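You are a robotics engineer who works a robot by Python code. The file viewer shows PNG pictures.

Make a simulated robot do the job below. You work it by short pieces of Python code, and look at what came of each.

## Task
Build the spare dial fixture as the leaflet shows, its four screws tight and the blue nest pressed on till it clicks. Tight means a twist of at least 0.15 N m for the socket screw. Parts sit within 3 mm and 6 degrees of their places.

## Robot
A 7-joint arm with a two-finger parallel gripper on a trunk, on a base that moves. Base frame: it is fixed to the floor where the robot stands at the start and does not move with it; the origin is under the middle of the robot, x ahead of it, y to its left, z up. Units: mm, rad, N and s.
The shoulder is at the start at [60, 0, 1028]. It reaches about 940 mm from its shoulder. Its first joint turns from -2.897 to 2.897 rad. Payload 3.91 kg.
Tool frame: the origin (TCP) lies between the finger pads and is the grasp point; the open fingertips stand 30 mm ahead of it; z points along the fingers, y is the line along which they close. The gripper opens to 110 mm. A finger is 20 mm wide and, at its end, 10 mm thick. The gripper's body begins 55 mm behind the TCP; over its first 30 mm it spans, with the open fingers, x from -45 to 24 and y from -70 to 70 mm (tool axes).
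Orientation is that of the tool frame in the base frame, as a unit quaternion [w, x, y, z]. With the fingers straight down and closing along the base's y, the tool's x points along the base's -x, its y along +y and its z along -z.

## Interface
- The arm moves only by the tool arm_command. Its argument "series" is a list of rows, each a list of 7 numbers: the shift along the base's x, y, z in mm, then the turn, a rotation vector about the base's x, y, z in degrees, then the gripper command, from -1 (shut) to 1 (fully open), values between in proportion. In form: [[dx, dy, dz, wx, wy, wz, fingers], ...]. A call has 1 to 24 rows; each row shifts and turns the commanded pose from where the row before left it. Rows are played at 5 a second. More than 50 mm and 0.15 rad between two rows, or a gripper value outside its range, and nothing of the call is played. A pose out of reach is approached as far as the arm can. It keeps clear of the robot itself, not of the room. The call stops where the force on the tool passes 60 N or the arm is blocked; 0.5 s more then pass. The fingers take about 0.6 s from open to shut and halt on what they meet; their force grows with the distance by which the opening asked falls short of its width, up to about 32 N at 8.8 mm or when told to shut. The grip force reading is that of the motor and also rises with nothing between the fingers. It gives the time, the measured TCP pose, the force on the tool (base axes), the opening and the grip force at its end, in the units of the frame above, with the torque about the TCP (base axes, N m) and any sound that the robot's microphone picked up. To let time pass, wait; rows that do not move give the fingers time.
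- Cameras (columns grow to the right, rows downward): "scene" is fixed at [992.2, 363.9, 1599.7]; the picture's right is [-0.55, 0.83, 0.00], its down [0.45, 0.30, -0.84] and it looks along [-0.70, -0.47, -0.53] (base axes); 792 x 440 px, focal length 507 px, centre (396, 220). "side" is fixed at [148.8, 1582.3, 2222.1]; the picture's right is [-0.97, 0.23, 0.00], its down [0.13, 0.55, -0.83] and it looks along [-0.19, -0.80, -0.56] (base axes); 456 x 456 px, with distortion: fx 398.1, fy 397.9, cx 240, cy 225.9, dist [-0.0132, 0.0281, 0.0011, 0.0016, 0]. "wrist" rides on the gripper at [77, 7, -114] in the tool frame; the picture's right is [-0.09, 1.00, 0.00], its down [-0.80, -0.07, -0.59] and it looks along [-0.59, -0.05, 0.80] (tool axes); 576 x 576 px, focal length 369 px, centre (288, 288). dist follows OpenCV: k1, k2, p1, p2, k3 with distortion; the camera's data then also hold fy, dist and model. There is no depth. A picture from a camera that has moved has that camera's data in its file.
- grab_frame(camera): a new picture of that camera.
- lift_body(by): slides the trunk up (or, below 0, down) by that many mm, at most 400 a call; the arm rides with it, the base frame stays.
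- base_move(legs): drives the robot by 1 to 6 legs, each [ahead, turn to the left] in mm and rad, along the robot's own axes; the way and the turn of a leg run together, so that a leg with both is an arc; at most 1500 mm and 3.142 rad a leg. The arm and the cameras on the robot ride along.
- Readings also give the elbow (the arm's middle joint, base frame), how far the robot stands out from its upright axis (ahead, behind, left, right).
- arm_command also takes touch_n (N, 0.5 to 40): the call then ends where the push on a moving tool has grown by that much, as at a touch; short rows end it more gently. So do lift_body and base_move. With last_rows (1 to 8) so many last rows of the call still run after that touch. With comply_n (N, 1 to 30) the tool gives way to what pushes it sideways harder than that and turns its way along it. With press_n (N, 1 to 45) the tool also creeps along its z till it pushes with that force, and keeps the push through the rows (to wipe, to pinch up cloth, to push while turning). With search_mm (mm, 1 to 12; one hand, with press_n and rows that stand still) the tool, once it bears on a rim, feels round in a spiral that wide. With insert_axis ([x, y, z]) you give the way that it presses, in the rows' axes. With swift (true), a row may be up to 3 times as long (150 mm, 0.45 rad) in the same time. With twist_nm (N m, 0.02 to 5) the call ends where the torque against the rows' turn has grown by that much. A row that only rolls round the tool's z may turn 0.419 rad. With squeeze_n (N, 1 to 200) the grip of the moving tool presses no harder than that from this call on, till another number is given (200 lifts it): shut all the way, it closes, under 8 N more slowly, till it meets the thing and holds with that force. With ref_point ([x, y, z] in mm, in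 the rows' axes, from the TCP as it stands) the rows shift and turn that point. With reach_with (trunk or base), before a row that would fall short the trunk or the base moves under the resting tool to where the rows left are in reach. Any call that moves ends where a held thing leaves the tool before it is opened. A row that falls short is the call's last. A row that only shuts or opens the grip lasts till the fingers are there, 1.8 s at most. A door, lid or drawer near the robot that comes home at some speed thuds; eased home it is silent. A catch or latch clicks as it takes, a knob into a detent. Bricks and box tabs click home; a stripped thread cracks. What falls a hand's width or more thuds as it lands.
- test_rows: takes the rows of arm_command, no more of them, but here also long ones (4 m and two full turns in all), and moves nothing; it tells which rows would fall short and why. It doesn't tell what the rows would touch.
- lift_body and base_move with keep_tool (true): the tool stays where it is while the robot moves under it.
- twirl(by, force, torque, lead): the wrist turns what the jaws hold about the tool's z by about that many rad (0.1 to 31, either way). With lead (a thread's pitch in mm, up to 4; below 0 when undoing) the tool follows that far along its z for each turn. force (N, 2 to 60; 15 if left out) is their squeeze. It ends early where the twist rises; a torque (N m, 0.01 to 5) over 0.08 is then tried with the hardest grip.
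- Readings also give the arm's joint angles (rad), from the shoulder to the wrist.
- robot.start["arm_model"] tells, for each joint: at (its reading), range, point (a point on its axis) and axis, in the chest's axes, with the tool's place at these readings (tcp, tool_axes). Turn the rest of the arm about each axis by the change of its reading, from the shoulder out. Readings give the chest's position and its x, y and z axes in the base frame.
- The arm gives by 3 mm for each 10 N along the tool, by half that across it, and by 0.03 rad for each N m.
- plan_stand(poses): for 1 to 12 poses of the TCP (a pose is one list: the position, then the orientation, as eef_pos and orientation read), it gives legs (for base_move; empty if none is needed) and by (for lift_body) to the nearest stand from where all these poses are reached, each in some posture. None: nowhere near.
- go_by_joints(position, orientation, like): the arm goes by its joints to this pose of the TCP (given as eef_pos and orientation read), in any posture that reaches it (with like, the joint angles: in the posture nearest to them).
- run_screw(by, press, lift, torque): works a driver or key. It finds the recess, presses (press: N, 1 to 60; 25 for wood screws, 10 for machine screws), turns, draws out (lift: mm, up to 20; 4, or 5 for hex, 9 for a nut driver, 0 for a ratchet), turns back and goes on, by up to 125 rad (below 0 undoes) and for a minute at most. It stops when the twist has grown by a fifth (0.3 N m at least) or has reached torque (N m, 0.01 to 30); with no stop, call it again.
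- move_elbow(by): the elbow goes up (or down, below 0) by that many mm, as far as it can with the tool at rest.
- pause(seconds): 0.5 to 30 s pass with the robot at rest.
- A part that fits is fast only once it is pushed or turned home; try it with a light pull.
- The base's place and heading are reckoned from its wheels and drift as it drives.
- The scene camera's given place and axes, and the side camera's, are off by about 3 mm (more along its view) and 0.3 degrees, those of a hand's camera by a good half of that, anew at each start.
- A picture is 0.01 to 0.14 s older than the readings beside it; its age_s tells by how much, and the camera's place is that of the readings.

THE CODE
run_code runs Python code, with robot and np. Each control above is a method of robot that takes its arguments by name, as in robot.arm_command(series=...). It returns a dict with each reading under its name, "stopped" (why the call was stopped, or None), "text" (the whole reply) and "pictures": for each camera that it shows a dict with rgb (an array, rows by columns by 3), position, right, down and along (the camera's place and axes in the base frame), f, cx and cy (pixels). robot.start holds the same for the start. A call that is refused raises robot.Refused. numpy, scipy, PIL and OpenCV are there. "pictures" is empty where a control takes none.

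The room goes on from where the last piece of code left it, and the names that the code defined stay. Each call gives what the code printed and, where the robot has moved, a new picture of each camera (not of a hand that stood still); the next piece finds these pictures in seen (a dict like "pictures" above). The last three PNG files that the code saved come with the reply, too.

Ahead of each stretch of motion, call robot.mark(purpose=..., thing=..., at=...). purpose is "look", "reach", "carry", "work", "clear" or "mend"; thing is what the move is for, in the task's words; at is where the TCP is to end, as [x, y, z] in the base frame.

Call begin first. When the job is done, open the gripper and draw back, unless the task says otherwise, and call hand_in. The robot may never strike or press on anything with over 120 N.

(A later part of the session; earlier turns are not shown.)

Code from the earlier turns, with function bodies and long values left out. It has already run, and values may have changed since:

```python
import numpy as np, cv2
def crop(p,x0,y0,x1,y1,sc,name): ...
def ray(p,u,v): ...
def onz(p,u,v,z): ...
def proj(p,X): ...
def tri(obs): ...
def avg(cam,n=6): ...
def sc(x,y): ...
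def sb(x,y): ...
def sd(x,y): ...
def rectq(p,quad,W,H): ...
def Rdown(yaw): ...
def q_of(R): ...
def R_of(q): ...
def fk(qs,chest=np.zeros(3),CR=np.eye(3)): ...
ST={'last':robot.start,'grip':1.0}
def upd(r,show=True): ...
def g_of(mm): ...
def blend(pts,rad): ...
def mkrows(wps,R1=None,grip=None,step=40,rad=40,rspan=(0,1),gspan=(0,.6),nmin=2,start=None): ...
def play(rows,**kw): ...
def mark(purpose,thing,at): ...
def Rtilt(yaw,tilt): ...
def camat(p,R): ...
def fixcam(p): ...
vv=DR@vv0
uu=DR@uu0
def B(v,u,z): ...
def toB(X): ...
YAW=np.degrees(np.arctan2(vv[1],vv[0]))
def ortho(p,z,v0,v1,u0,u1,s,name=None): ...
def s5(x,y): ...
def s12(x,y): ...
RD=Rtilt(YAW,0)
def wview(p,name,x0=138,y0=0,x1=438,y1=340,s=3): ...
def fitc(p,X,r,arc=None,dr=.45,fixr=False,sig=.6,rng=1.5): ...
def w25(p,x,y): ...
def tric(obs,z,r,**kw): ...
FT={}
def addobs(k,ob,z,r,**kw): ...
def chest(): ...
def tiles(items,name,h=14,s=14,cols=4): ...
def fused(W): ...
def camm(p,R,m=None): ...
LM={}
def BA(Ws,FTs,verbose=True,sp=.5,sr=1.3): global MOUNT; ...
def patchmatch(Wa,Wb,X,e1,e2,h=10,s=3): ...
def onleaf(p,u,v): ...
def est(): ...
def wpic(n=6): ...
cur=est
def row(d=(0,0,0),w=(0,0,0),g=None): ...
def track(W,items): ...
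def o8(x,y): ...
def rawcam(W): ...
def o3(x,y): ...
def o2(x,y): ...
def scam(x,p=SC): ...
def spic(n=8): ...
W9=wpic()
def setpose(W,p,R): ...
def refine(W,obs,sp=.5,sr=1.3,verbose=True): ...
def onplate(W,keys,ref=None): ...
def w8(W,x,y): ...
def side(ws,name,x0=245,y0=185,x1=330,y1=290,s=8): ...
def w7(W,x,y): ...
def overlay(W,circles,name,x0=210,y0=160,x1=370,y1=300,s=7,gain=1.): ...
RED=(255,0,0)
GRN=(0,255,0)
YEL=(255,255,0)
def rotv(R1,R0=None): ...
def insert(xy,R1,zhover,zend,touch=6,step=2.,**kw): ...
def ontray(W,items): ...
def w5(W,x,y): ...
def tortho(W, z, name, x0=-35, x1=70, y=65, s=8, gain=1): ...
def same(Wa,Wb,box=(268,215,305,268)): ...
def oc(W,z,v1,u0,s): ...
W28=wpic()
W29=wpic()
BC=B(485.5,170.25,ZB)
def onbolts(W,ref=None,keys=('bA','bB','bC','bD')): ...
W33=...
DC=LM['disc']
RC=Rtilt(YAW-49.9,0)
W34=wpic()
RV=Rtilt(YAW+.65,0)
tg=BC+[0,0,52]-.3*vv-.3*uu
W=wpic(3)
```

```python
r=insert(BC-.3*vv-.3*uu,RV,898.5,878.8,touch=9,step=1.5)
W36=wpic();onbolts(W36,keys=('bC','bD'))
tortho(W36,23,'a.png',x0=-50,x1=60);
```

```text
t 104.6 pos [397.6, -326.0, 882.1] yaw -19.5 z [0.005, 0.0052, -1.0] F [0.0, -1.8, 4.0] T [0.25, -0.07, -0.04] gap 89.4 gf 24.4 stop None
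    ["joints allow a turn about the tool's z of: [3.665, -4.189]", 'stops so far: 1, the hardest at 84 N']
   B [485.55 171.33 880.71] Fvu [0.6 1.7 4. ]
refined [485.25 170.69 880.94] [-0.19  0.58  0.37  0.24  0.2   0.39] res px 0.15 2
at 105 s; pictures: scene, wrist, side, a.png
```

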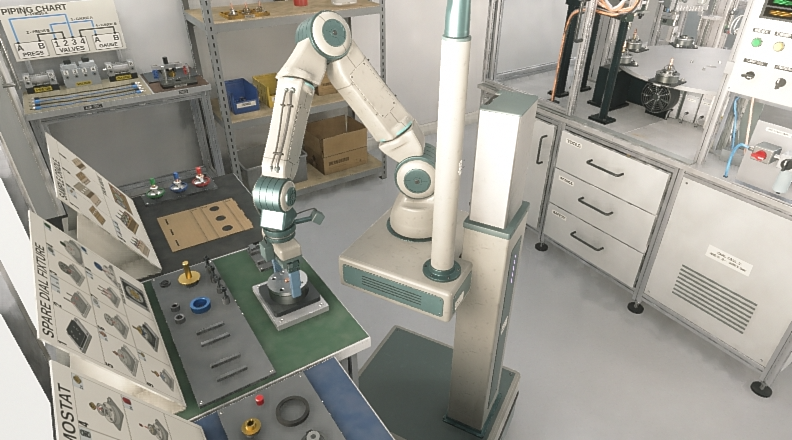

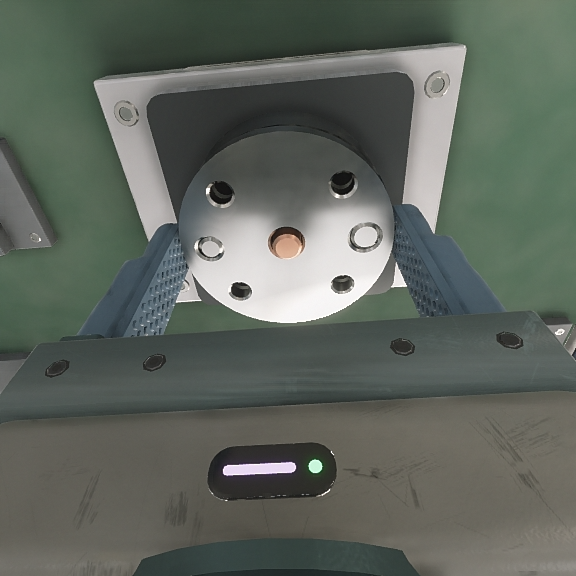

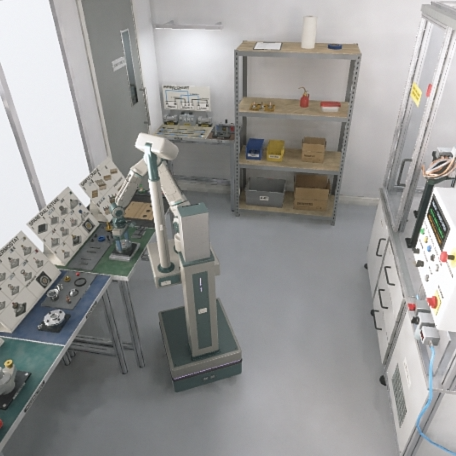

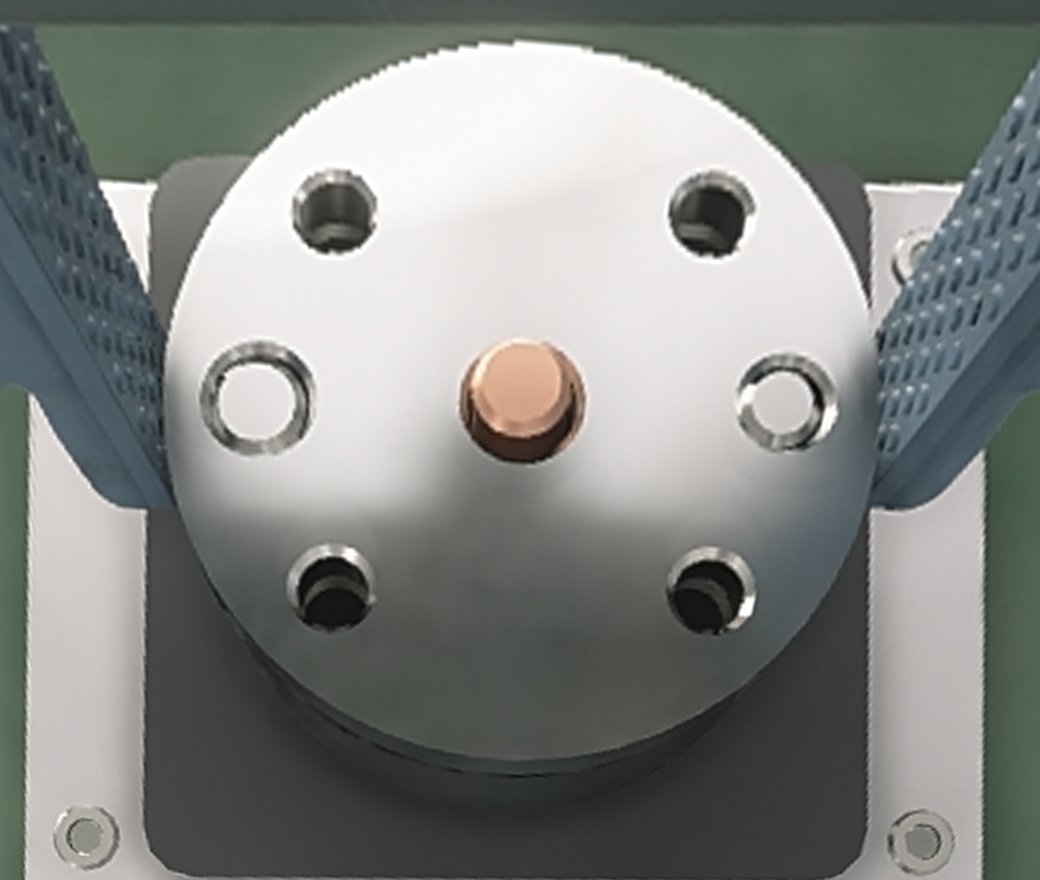

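```python
mark('clear','cover disc',cur()[0]+[0,0,25])
r=play([row((0,0,1.2)),row((0,0,1.1)),row(),row(g=g_of(88)),row(g=g_of(100))])
W37=wpic();onbolts(W37,keys=('bC','bD'))
ZC=856.3
ortho(W37,ZC,426,546,110,230,8,'a.png')
C,rr=fitc(W37,np.r_[BC[:2],ZC],45.1);print('cover',toB(C),rr)
for k in('s1','s2','s3','s4'):
    for W in(W28,W29): C,rr=addobs(k,(W,*proj(W,LM[k])),LM[k][2],6.6,arc=[(-20,200)],rng=1.5);print(round(rr,2),end=' ')
    X,e=tri(FT[k]);LM[k]=X;print(k,toB(X),e)
overlay(W29,sum([[(LM[k],6.6,RED),(LM[k]-[0,0,8],6.6,YEL),(np.r_[LM[k][:2],820],8.5,GRN),(np.r_[LM[k][:2],820],4,GRN)] for k in('s1','s2','s3','s4')],[]),'b.png',280,105,500,215,7,gain=1.6)
overlay(W29,sum([[(LM[k],6.6,RED),(LM[k]-[0,0,8],6.6,YEL),(np.r_[LM[k][:2],820],8.5,GRN),(np.r_[LM[k][:2],820],4,GRN)] for k in('s1','s2','s3','s4')],[]),'c.png',25,125,245,235,7,gain=1.6)
```

```text
t 106.1 pos [397.1, -325.6, 882.3] yaw -19.6 z [0.0003, 0.002, -1.0] F [0.4, 0.4, -0.6] T [0.01, 0.03, 0.02] gap 99.6 gf 0.1 stop None
    ['mean force: [-0.02, -0.03, -1.07]', "joints allow a turn about the tool's z of: [3.665, -4.189]", 'stops so far: 1, the hardest at 84 N']
refined [484.65 170.53 880.97] [ 0.19  0.43  0.16  0.27 -0.06 -0.16] res px 0.09 1
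cover [484.52 170.67 856.3 ] 44.99021574371596
6.22 6.14 s1 [614.4  234.71 851.2 ] [0.39, 0.28, 0.34, 0.31]
6.49 6.51 s2 [614.35 280.47 851.27] [0.4, 0.18, 0.23, 0.36]
6.26 6.35 s3 [614.16 325.82 852.  ] [0.49, 0.1, 0.15, 0.36]
6.16 6.23 s4 [615.2  372.53 850.18] [0.26, 0.29, 0.17, 0.21]
at 106 s; pictures: scene, wrist, side, a.png, b.png, c.png
```

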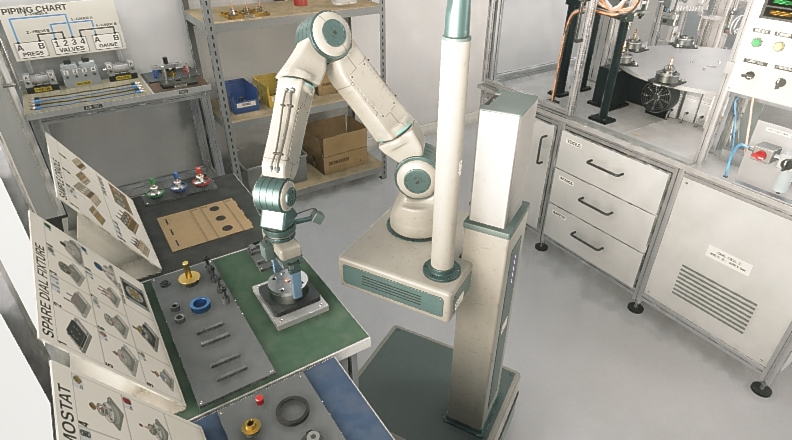

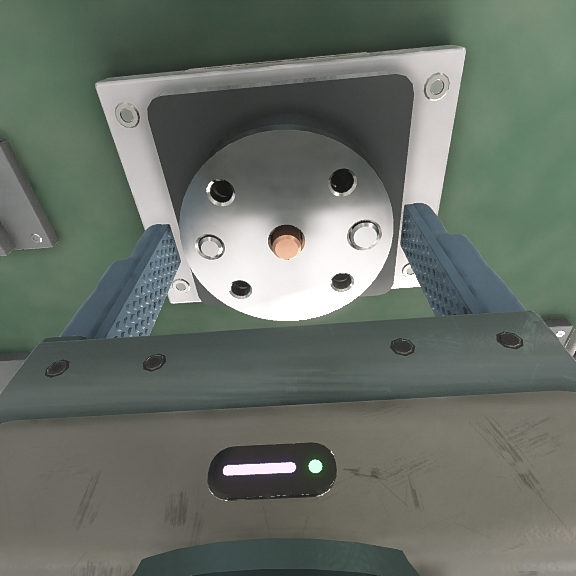

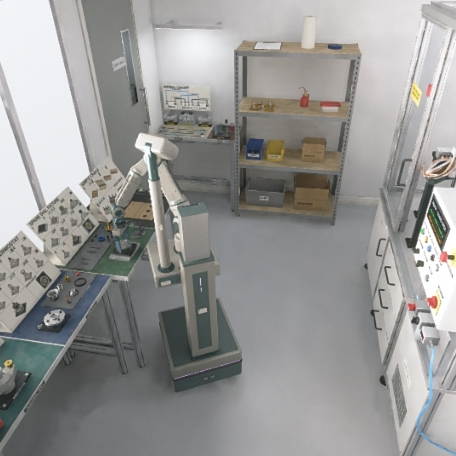

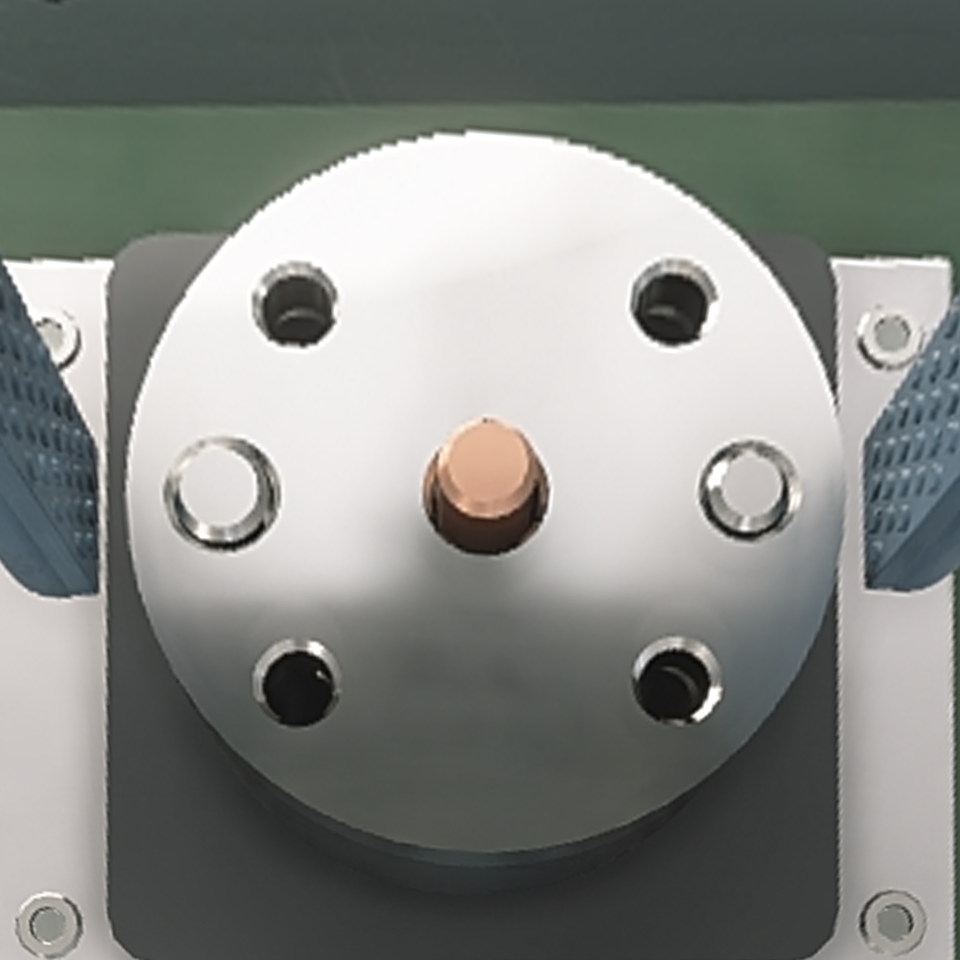

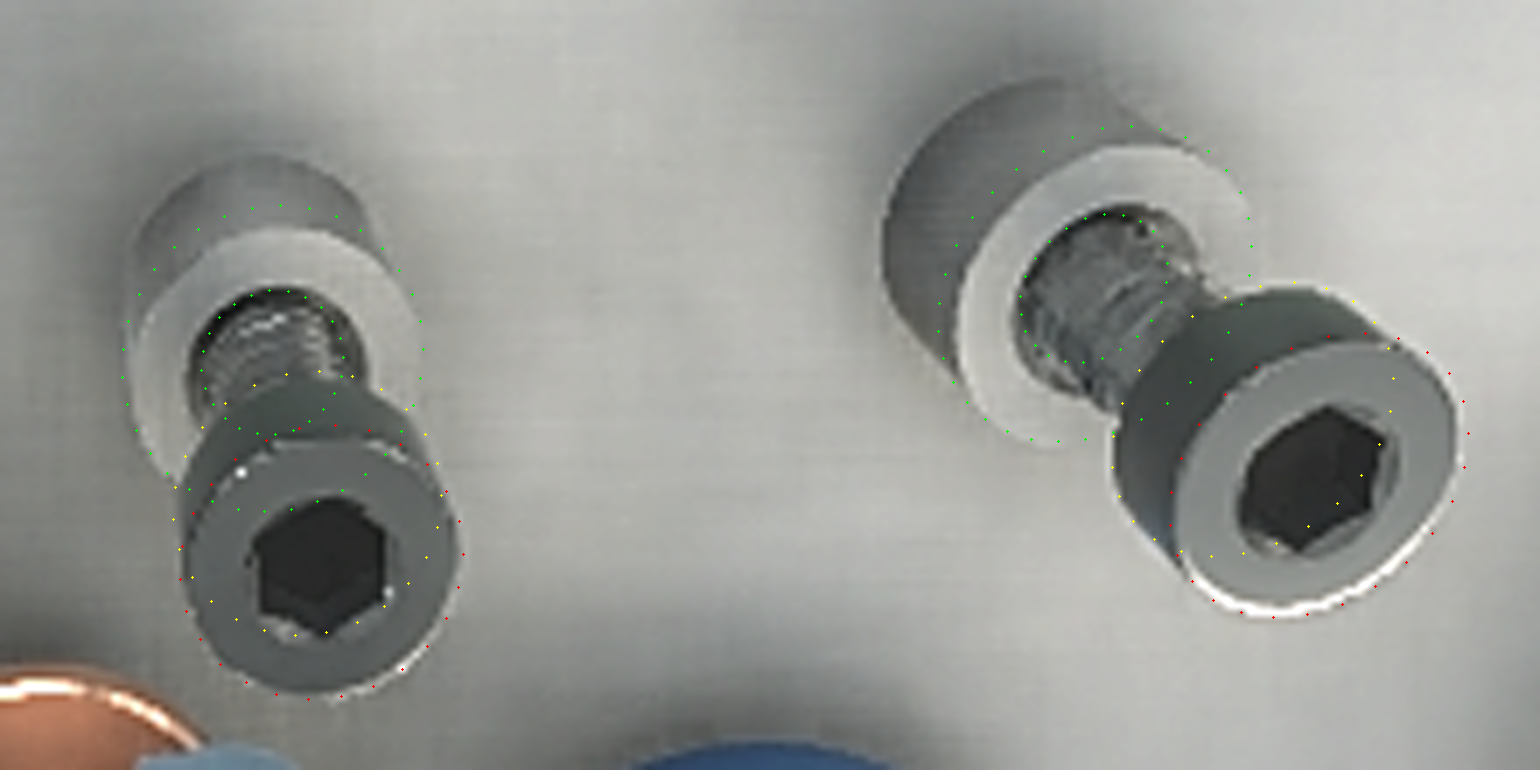

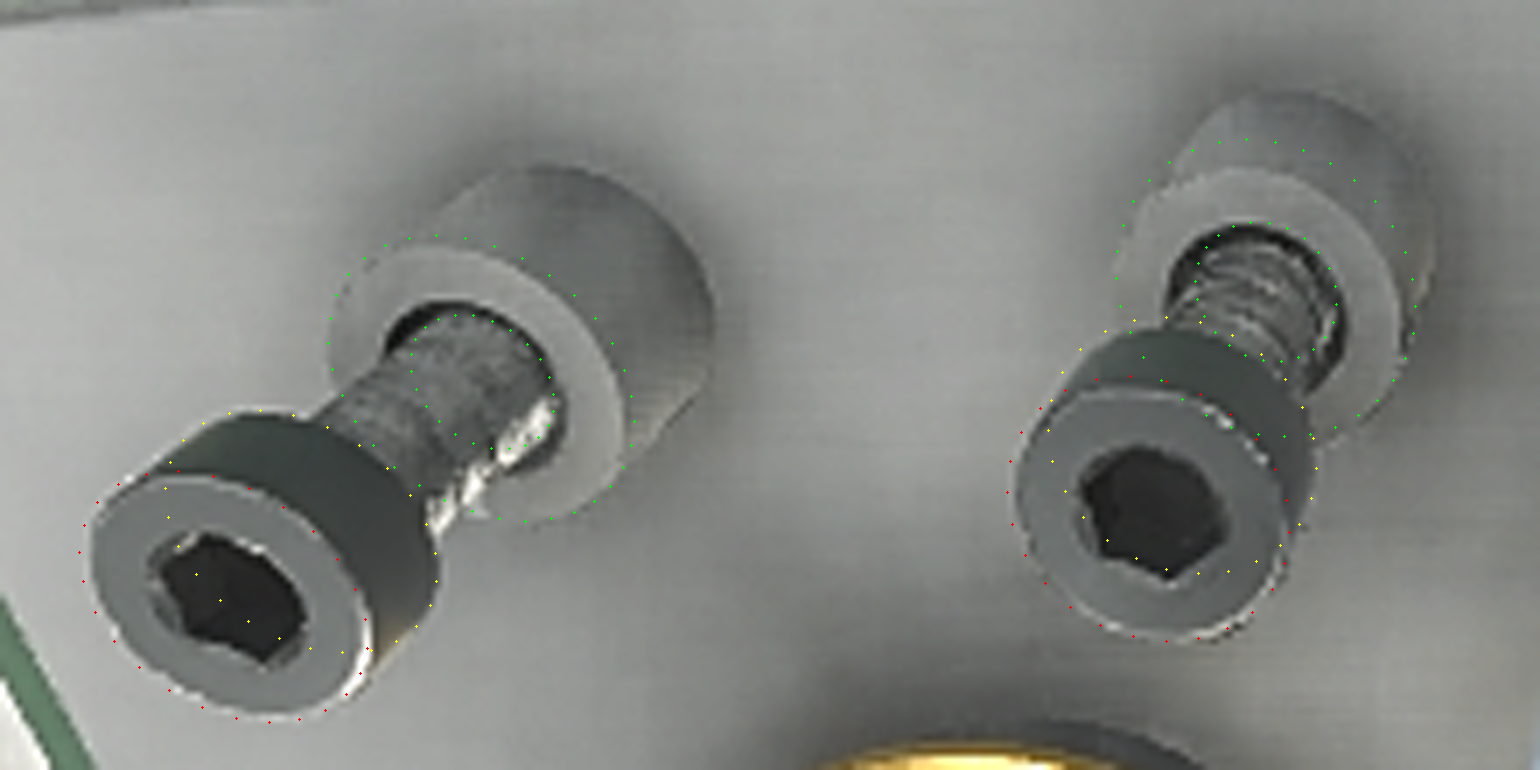

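```python
for k in('s1','s2','s3','s4'):
    o=[x for x in FT[k] if x[0] is W28 or x[0] is W29];LM[k]=np.mean([onz(*x,851.4) for x in o],0);print(k,toB(LM[k]))
def goscrew(k,gspan=(.15,.7)):
    p0=cur()[0];tg=LM[k]+[0,0,38]
    mark('reach','socket screw',LM[k]+[0,0,25])
    return play(mkrows([[*p0[:2],max(912,p0[2]+18)],[*tg[:2],910],tg],RD,grip=g_of(28),step=36,rad=16,rspan=(.15,.9),gspan=gspan))
r=goscrew('s1')
W38=wpic();print(toB(cur()[0]))
ontray(W38,[('blue',21.5),('bflange',24.9)])
def headfit(W,X):
    C,rr=fitc(W,X,6.4,arc=[(-20,200)],rng=1.5,fixr=True);return C
C=headfit(W38,LM['s1']);print(toB(C))
overlay(W38,[(C,6.4,RED),(C,3.5,RED),(LM['s2'],6.4,GRN),(np.r_[C[:2],821],7.8,YEL)],'a.png',170,160,370,280,7,gain=1.5)
```

```text
s1 [614.01 234.97 851.4 ]
s2 [614.03 280.62 851.4 ]
s3 [614.14 326.01 851.4 ]
s4 [614.57 371.6  851.4 ]
t 108.2 pos [498.9, -428.8, 889.4] yaw -20.1 z [-0.0003, -0.002, -1.0] F [-0.5, -0.7, 0.6] T [0.0, -0.02, 0.0] gap 32.3 gf 0.1 stop None
    ["joints allow a turn about the tool's z of: [3.84, -3.84]", 'stops so far: 1, the hardest at 84 N']
[615.53 234.74 889.14]
refined [615.14 234.81 889.12] [-0.38  0.07 -0.03  0.23  0.09 -0.62] res px 0.25 2
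[614.36 234.17 851.4 ]
at 108 s; pictures: scene, wrist, side, a.png
```

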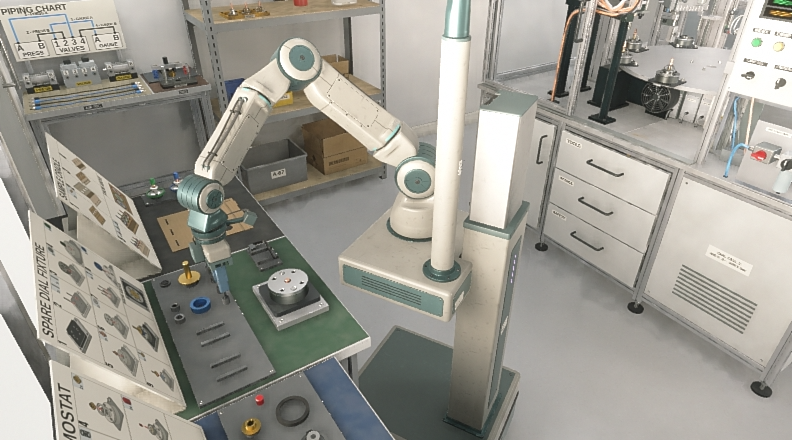

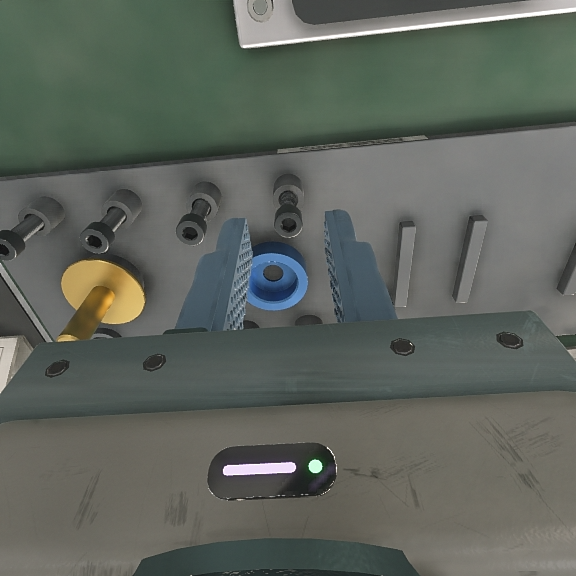

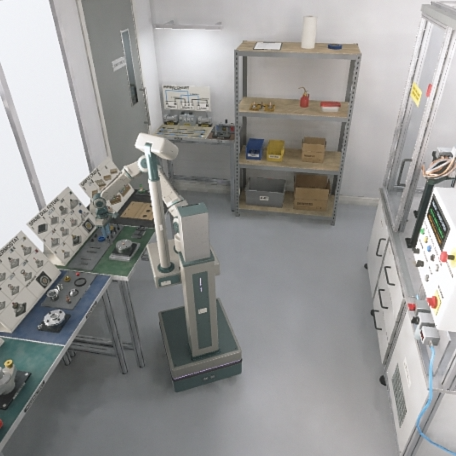

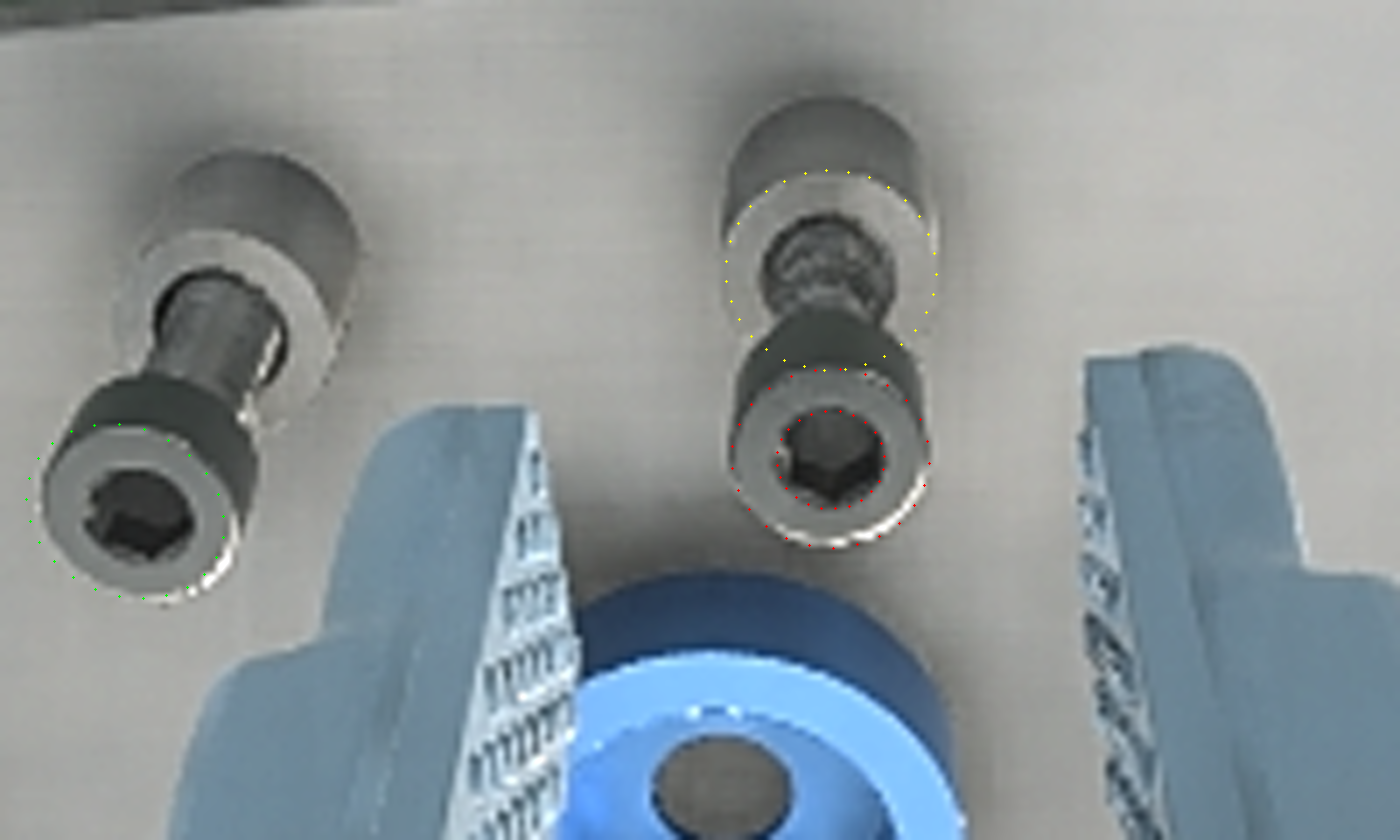

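```python
def gripscrew(C,dz):
    tg=C+[0,0,dz]
    return play(mkrows([tg],RD,grip=g_of(22),step=7)+[row(),row(g=-1),row(g=-1)],squeeze_n=15)
r=gripscrew(C,23.5)
W39=wpic();ontray(W39,[('bflange',24.9)])
p,R=cur();print('in tool',R.T@(C-p),R[:,2]@vv,R[:,2]@uu)
C2=headfit(W39,C);print(R.T@(C2-p))
overlay(W39,[(C,6.4,RED),(C,3.5,RED),(LM['s2'],6.4,GRN),(np.r_[C[:2],821],7.8,YEL)],'a.png',170,160,370,280,7,gain=1.5)
```

```text
t 110.8 pos [495.7, -427.1, 875.4] yaw -20.3 z [-0.0043, -0.0013, -1.0] F [0.0, 0.3, -0.2] T [-0.04, -0.03, 0.02] gap 12.2 gf 12.3 stop None
    ['mean force: [-0.01, -0.26, 0.35]', "joints allow a turn about the tool's z of: [3.84, -3.84]", 'stops so far: 1, the hardest at 84 N']
refined [613.49 233.73 875.38] [ 0.36 -0.12  0.28 -0.29 -0.14  0.3 ] res px 0.13 1
in tool [-0.92 -0.4  23.98] -0.0023231555087407504 0.0015051537230446955
[-0.34 -0.13 23.98]
at 111 s; pictures: scene, wrist, side, a.png
```

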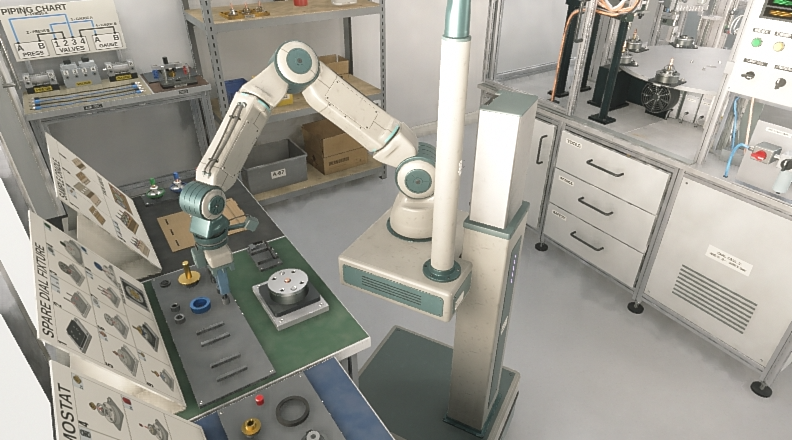

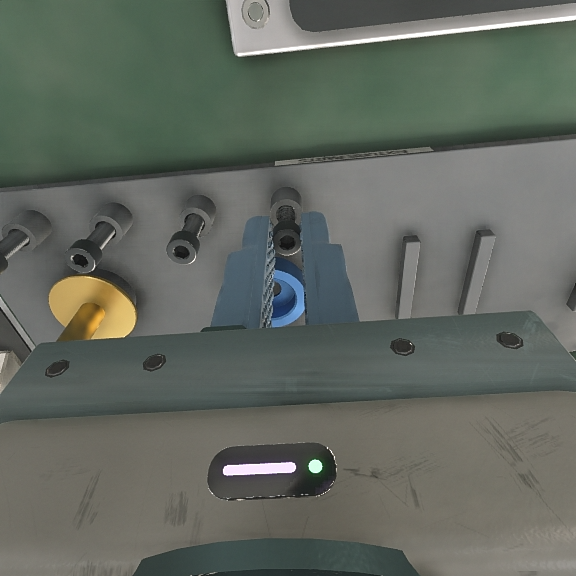

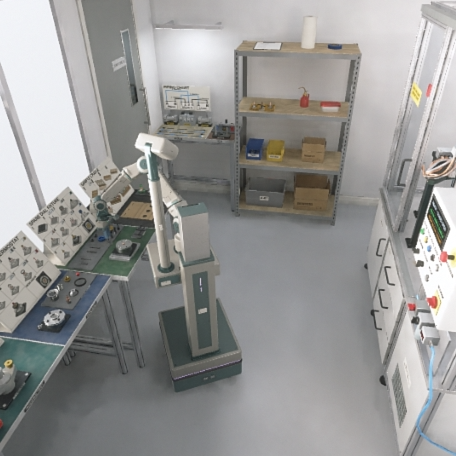

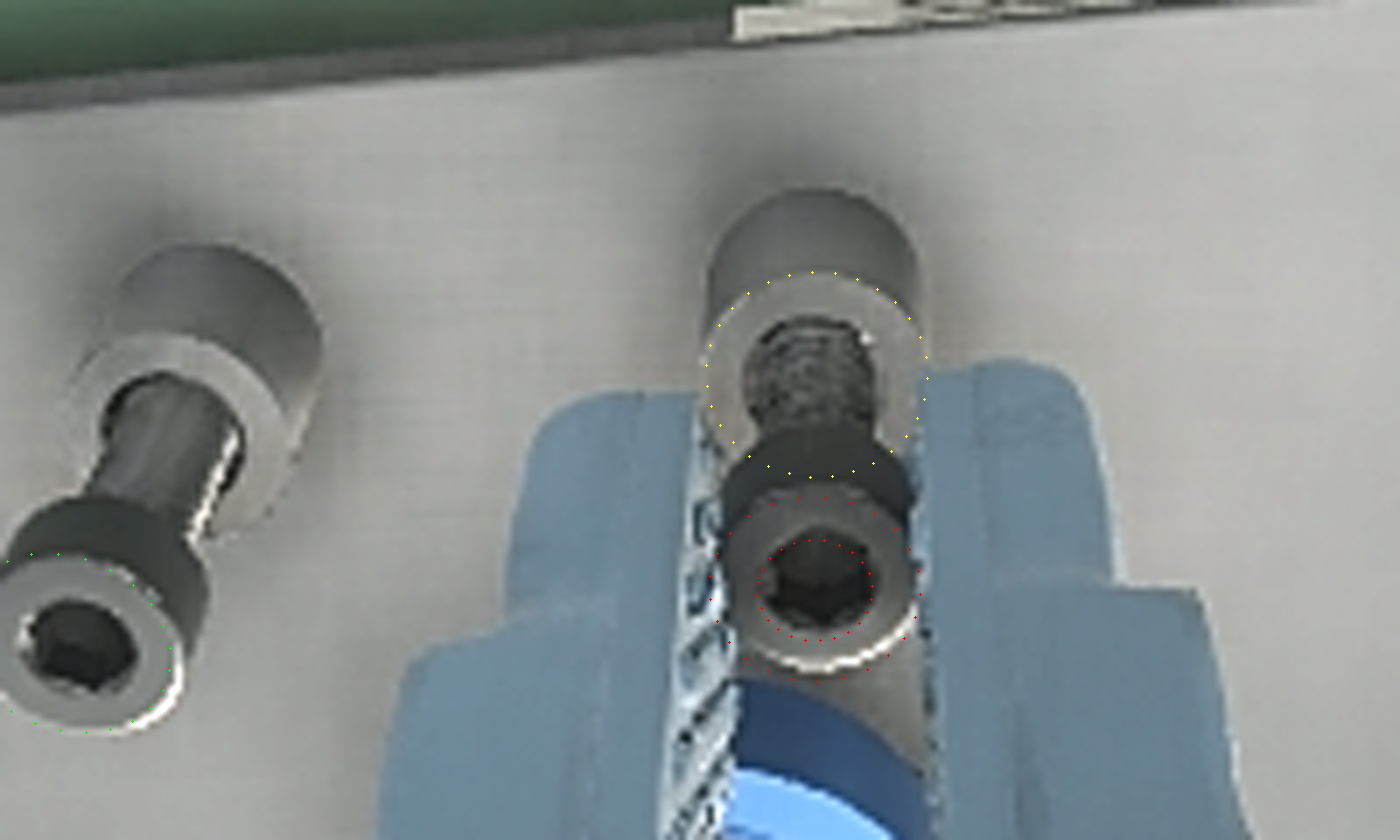

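```python
ZC=856.0
def hole(k,c):
    a=np.radians(dict(hA=135,hB=45,hC=-45,hD=-135)[k]+.25);return c+33.6*(np.cos(a)*uu+np.sin(a)*vv)
CC=B(485.1,170.5,ZC)
def carryscrew(k):
    p0=cur()[0];tg=hole(k,CC)+[0,0,78];mark('carry','socket screw',hole(k,CC)+[0,0,39])
    return play(mkrows([[*p0[:2],947],[*tg[:2],947],tg],RD,step=22,rad=24,rspan=(.3,.9)))
r=carryscrew('hA')
W40=wpic();S40=spic();print(toB(cur()[0]));onbolts(W40)
C,rr=fitc(W40,CC,45.1,arc=[(170,440)]);print('cover',toB(C),rr)
p,R=cur();print('hole in tool',R.T@(hole('hA',C)-p))
overlay(W40,[(hole(k,C),5.5,RED) for k in('hA','hB','hC','hD')]+[(p+R@[-.3,0,24],6.4,GRN),(p+R@[-.3,0,70.5],4,GRN)],'a.png',240,160,340,270,10,gain=1.3)
crop(S40,265,262,315,312,16,'c.png')
```

```text
t 113.7 pos [428.1, -310.6, 933.7] yaw -20.3 z [-0.0039, 0.0007, -1.0] F [0.1, 0.3, -0.2] T [0.05, -0.02, -0.04] gap 12.2 gf 12.3 stop None
    ["joints allow a turn about the tool's z of: [2.793, -4.189]", 'stops so far: 1, the hardest at 84 N']
[508.88 146.49 933.31]
refined [508.91 146.28 933.39] [0.1  0.19 0.08 0.07 0.06 0.72] res px 0.16 3
cover [484.53 170.91 856.  ] 45.06033736384884
hole in tool [ 0.51 -0.76 77.39]
at 114 s; pictures: scene, wrist, side, a.png, c.png
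```

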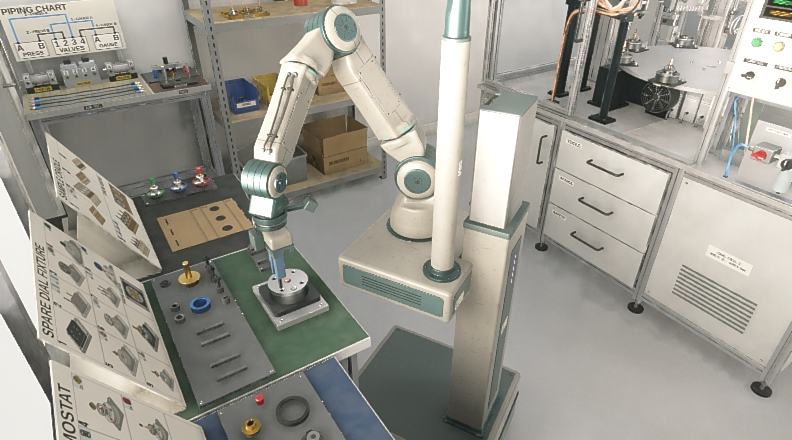

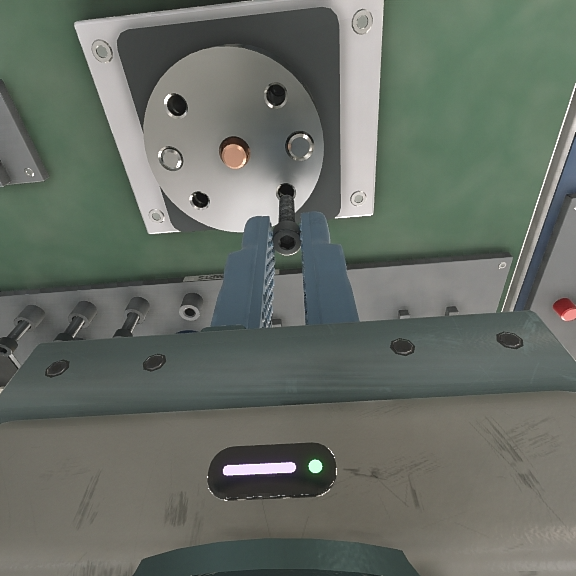

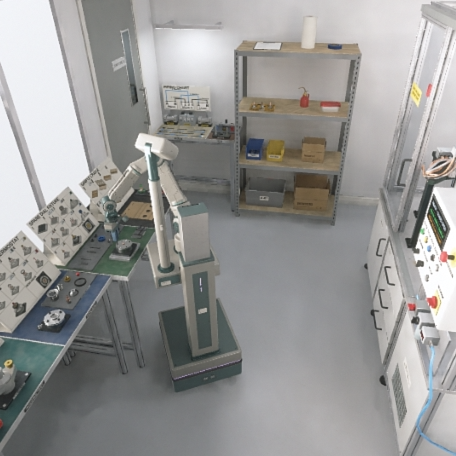

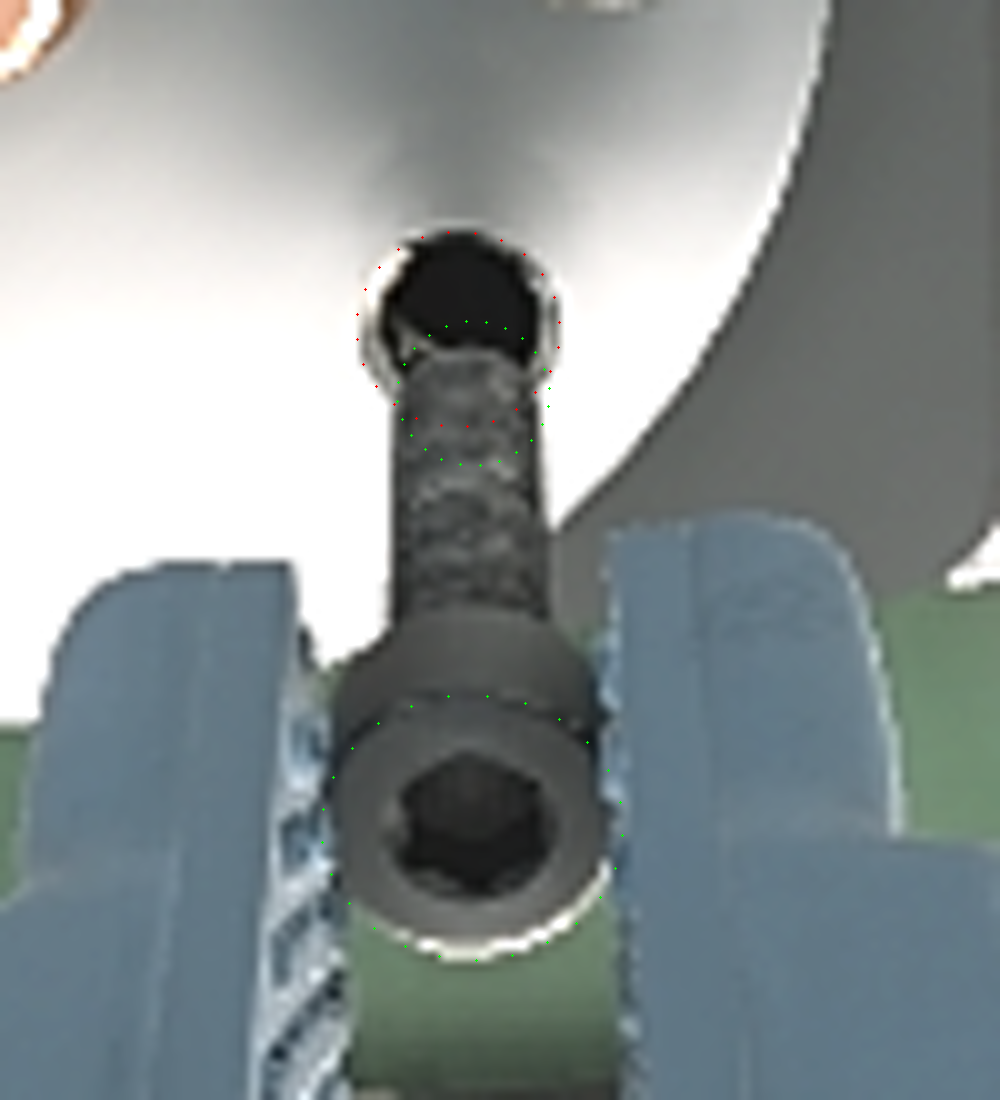

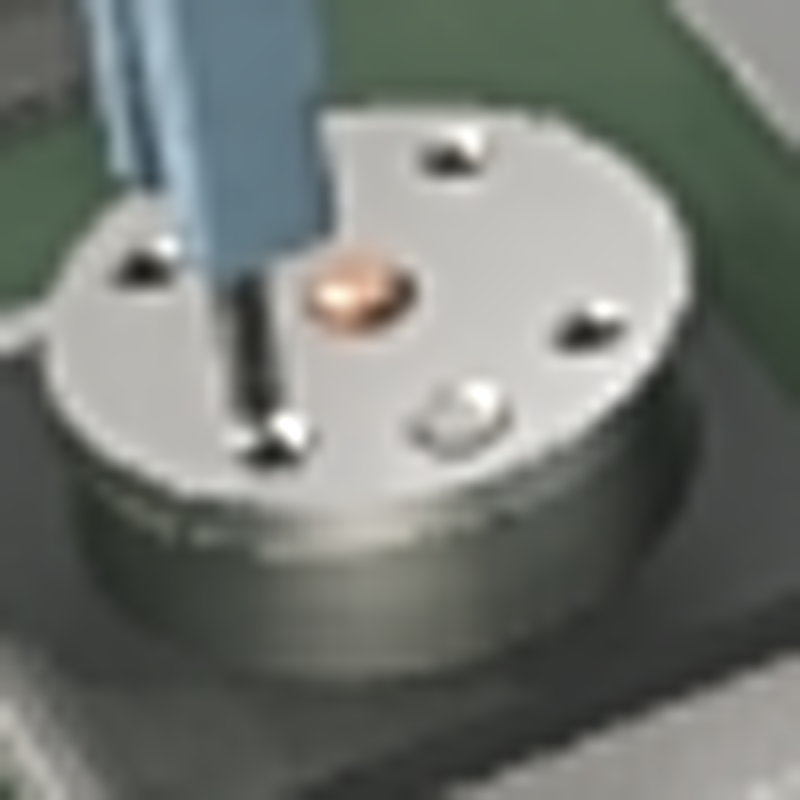

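```python
def feed(entry,final,zend,touch=5):
    p0=cur()[0];w=rotv(RD);a=np.r_[entry[:2],p0[2]-3.5];rows=[row(a-p0,w)]
    rows+=[row((0,0,-1.5)) for i in range(5)];b=a-[0,0,7.5]
    c=np.r_[final[:2],zend+8];n=9;rows+=[row((c-b)/n) for i in range(n)]
    rows+=[row((0,0,-8/7)) for i in range(7)]
    r=play(rows,touch_n=touch);F=np.array(r['force']);print('   B',toB(cur()[0]),'Fvu',np.round([F@vv,F@uu,F[2]],1));return r
r=feed(B(507.2,146.8,0),B(508.5,146.6,0),891.5)
W41=wpic();onbolts(W41)
C,rr=fitc(W41,CC,45.1,arc=[(170,400)]);print('cover',toB(C),rr)
p,R=cur();print('hole in tool',R.T@(hole('hA',C)-p),R[:,2]@vv,R[:,2]@uu)
overlay(W41,[(hole(k,C),5.5,RED) for k in('hA','hB','hC','hD')]+[(p+R@[-.3,0,24],6.4,GRN)],'a.png',240,160,340,270,10,gain=1.3)
```

```text
t 118.7 pos [427.7, -310.1, 896.0] yaw -20.3 z [0.0053, 0.0072, -1.0] F [1.2, 1.3, 0.9] T [0.05, -0.04, 0.01] gap 12.2 gf 12.2 stop stopped in row 22: the force on the tool changed by as much as was asked; the commanded pose now lies on the row's line, as far along as the tool got
    ["joints allow a turn about the tool's z of: [3.491, -4.189]", 'stops so far: 1, the hardest at 84 N', "stopped in row 22: the force on the tool changed by as much as was asked; the commanded pose now lies on the row's line, as far along as the tool got"]
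   B [508.5  146.81 895.11] Fvu [ 0.7 -1.6  0.9]
refined [508.51 146.38 895.65] [ 0.3   0.23  0.4  -0.12  0.09  1.21] res px 0.16 4
cover [484.64 170.86 856.  ] 45.143756219257305
hole in tool [ 0.33 -0.98 39.64] 0.002985970395201405 -0.009038956333883578
at 119 s; pictures: scene, wrist, side, a.png
```

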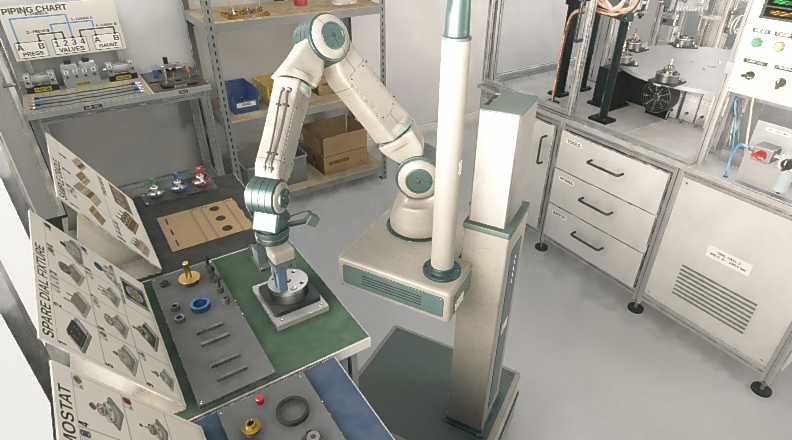

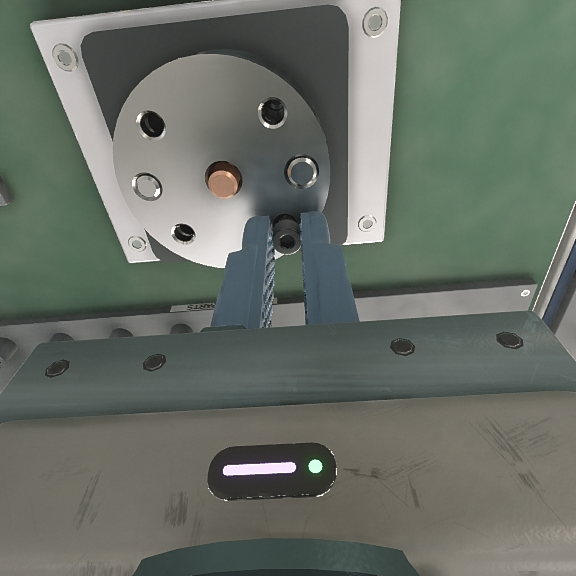

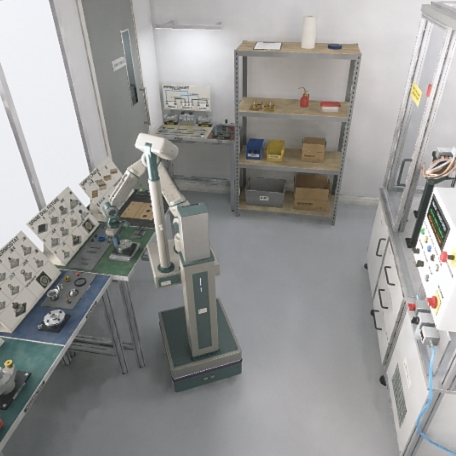

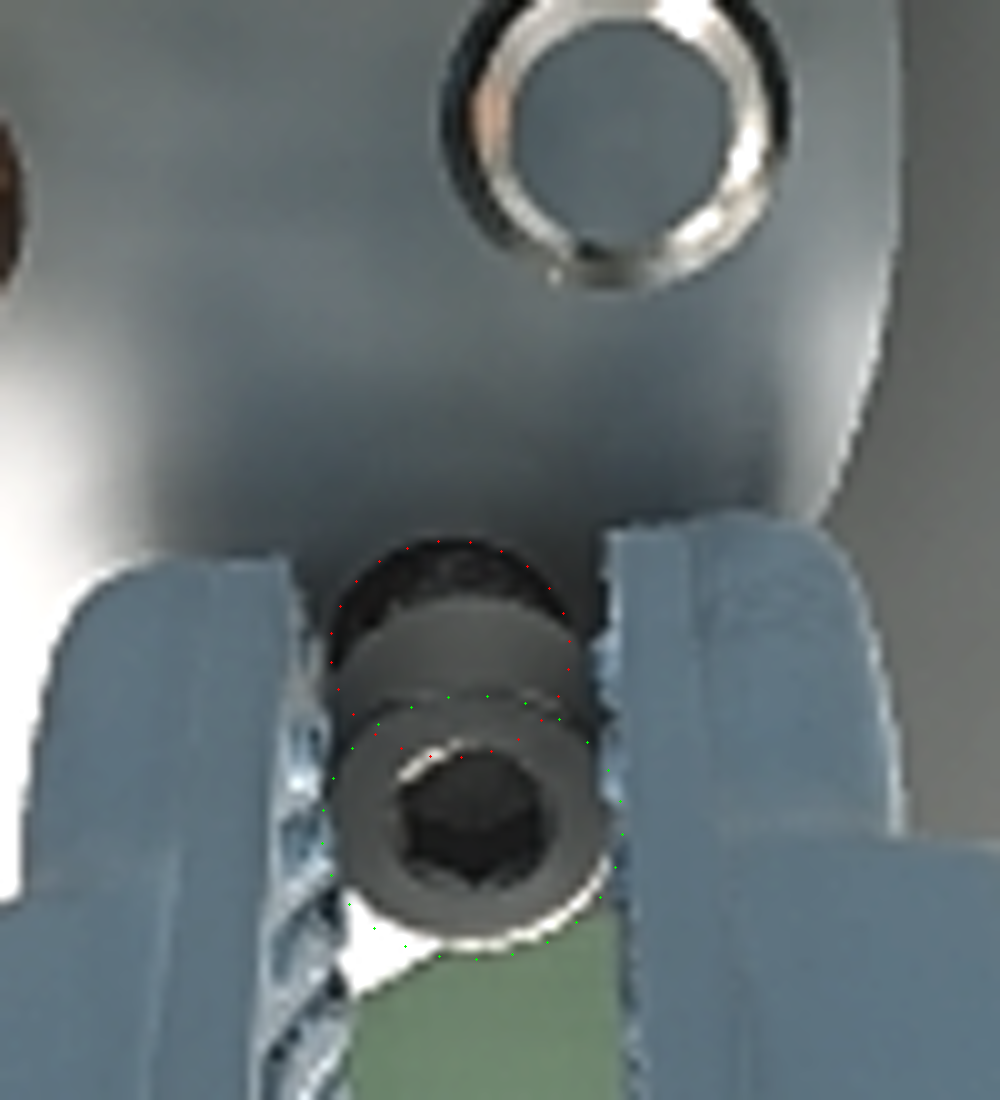

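```python
mark('work','socket screw',hole('hA',CC)+[0,0,35])
r=upd(robot.twirl(by=12.6,force=15,torque=.25,lead=1.25));ST['grip']=g_of(r['finger_gap'])
print(r['joint angles'])
W42=wpic();print(toB(cur()[0]));onbolts(W42)
p,R=cur()
overlay(W42,[(hole(k,C),5.5,RED) for k in('hA','hB','hC','hD')]+[(p+R@[0,0,24],6.4,GRN)],'a.png',240,160,340,270,10,gain=1.3)
```

```text
t 147.1 pos [427.7, -309.8, 894.5] yaw -22.6 z [0.0031, 0.0055, -1.0] F [0.6, 0.3, 0.6] T [0.0, -0.02, 0.0] gap 20.0 gf 0.1 stop None
    ['mean force: [-0.29, 0.01, -0.24]', 'stops so far: 1, the hardest at 84 N', 'fingers rolled: 12.601', 'strokes: 6']
[-0.862, 0.407, 0.372, 2.164, -0.243, 0.607, 0.382]
[508.72 146.08 892.91]
refined [508.75 145.96 893.33] [ 0.06  0.11  0.42 -0.08 -0.03 -0.03] res px 0.12 3
at 147 s; pictures: scene, wrist, side, a.png
```

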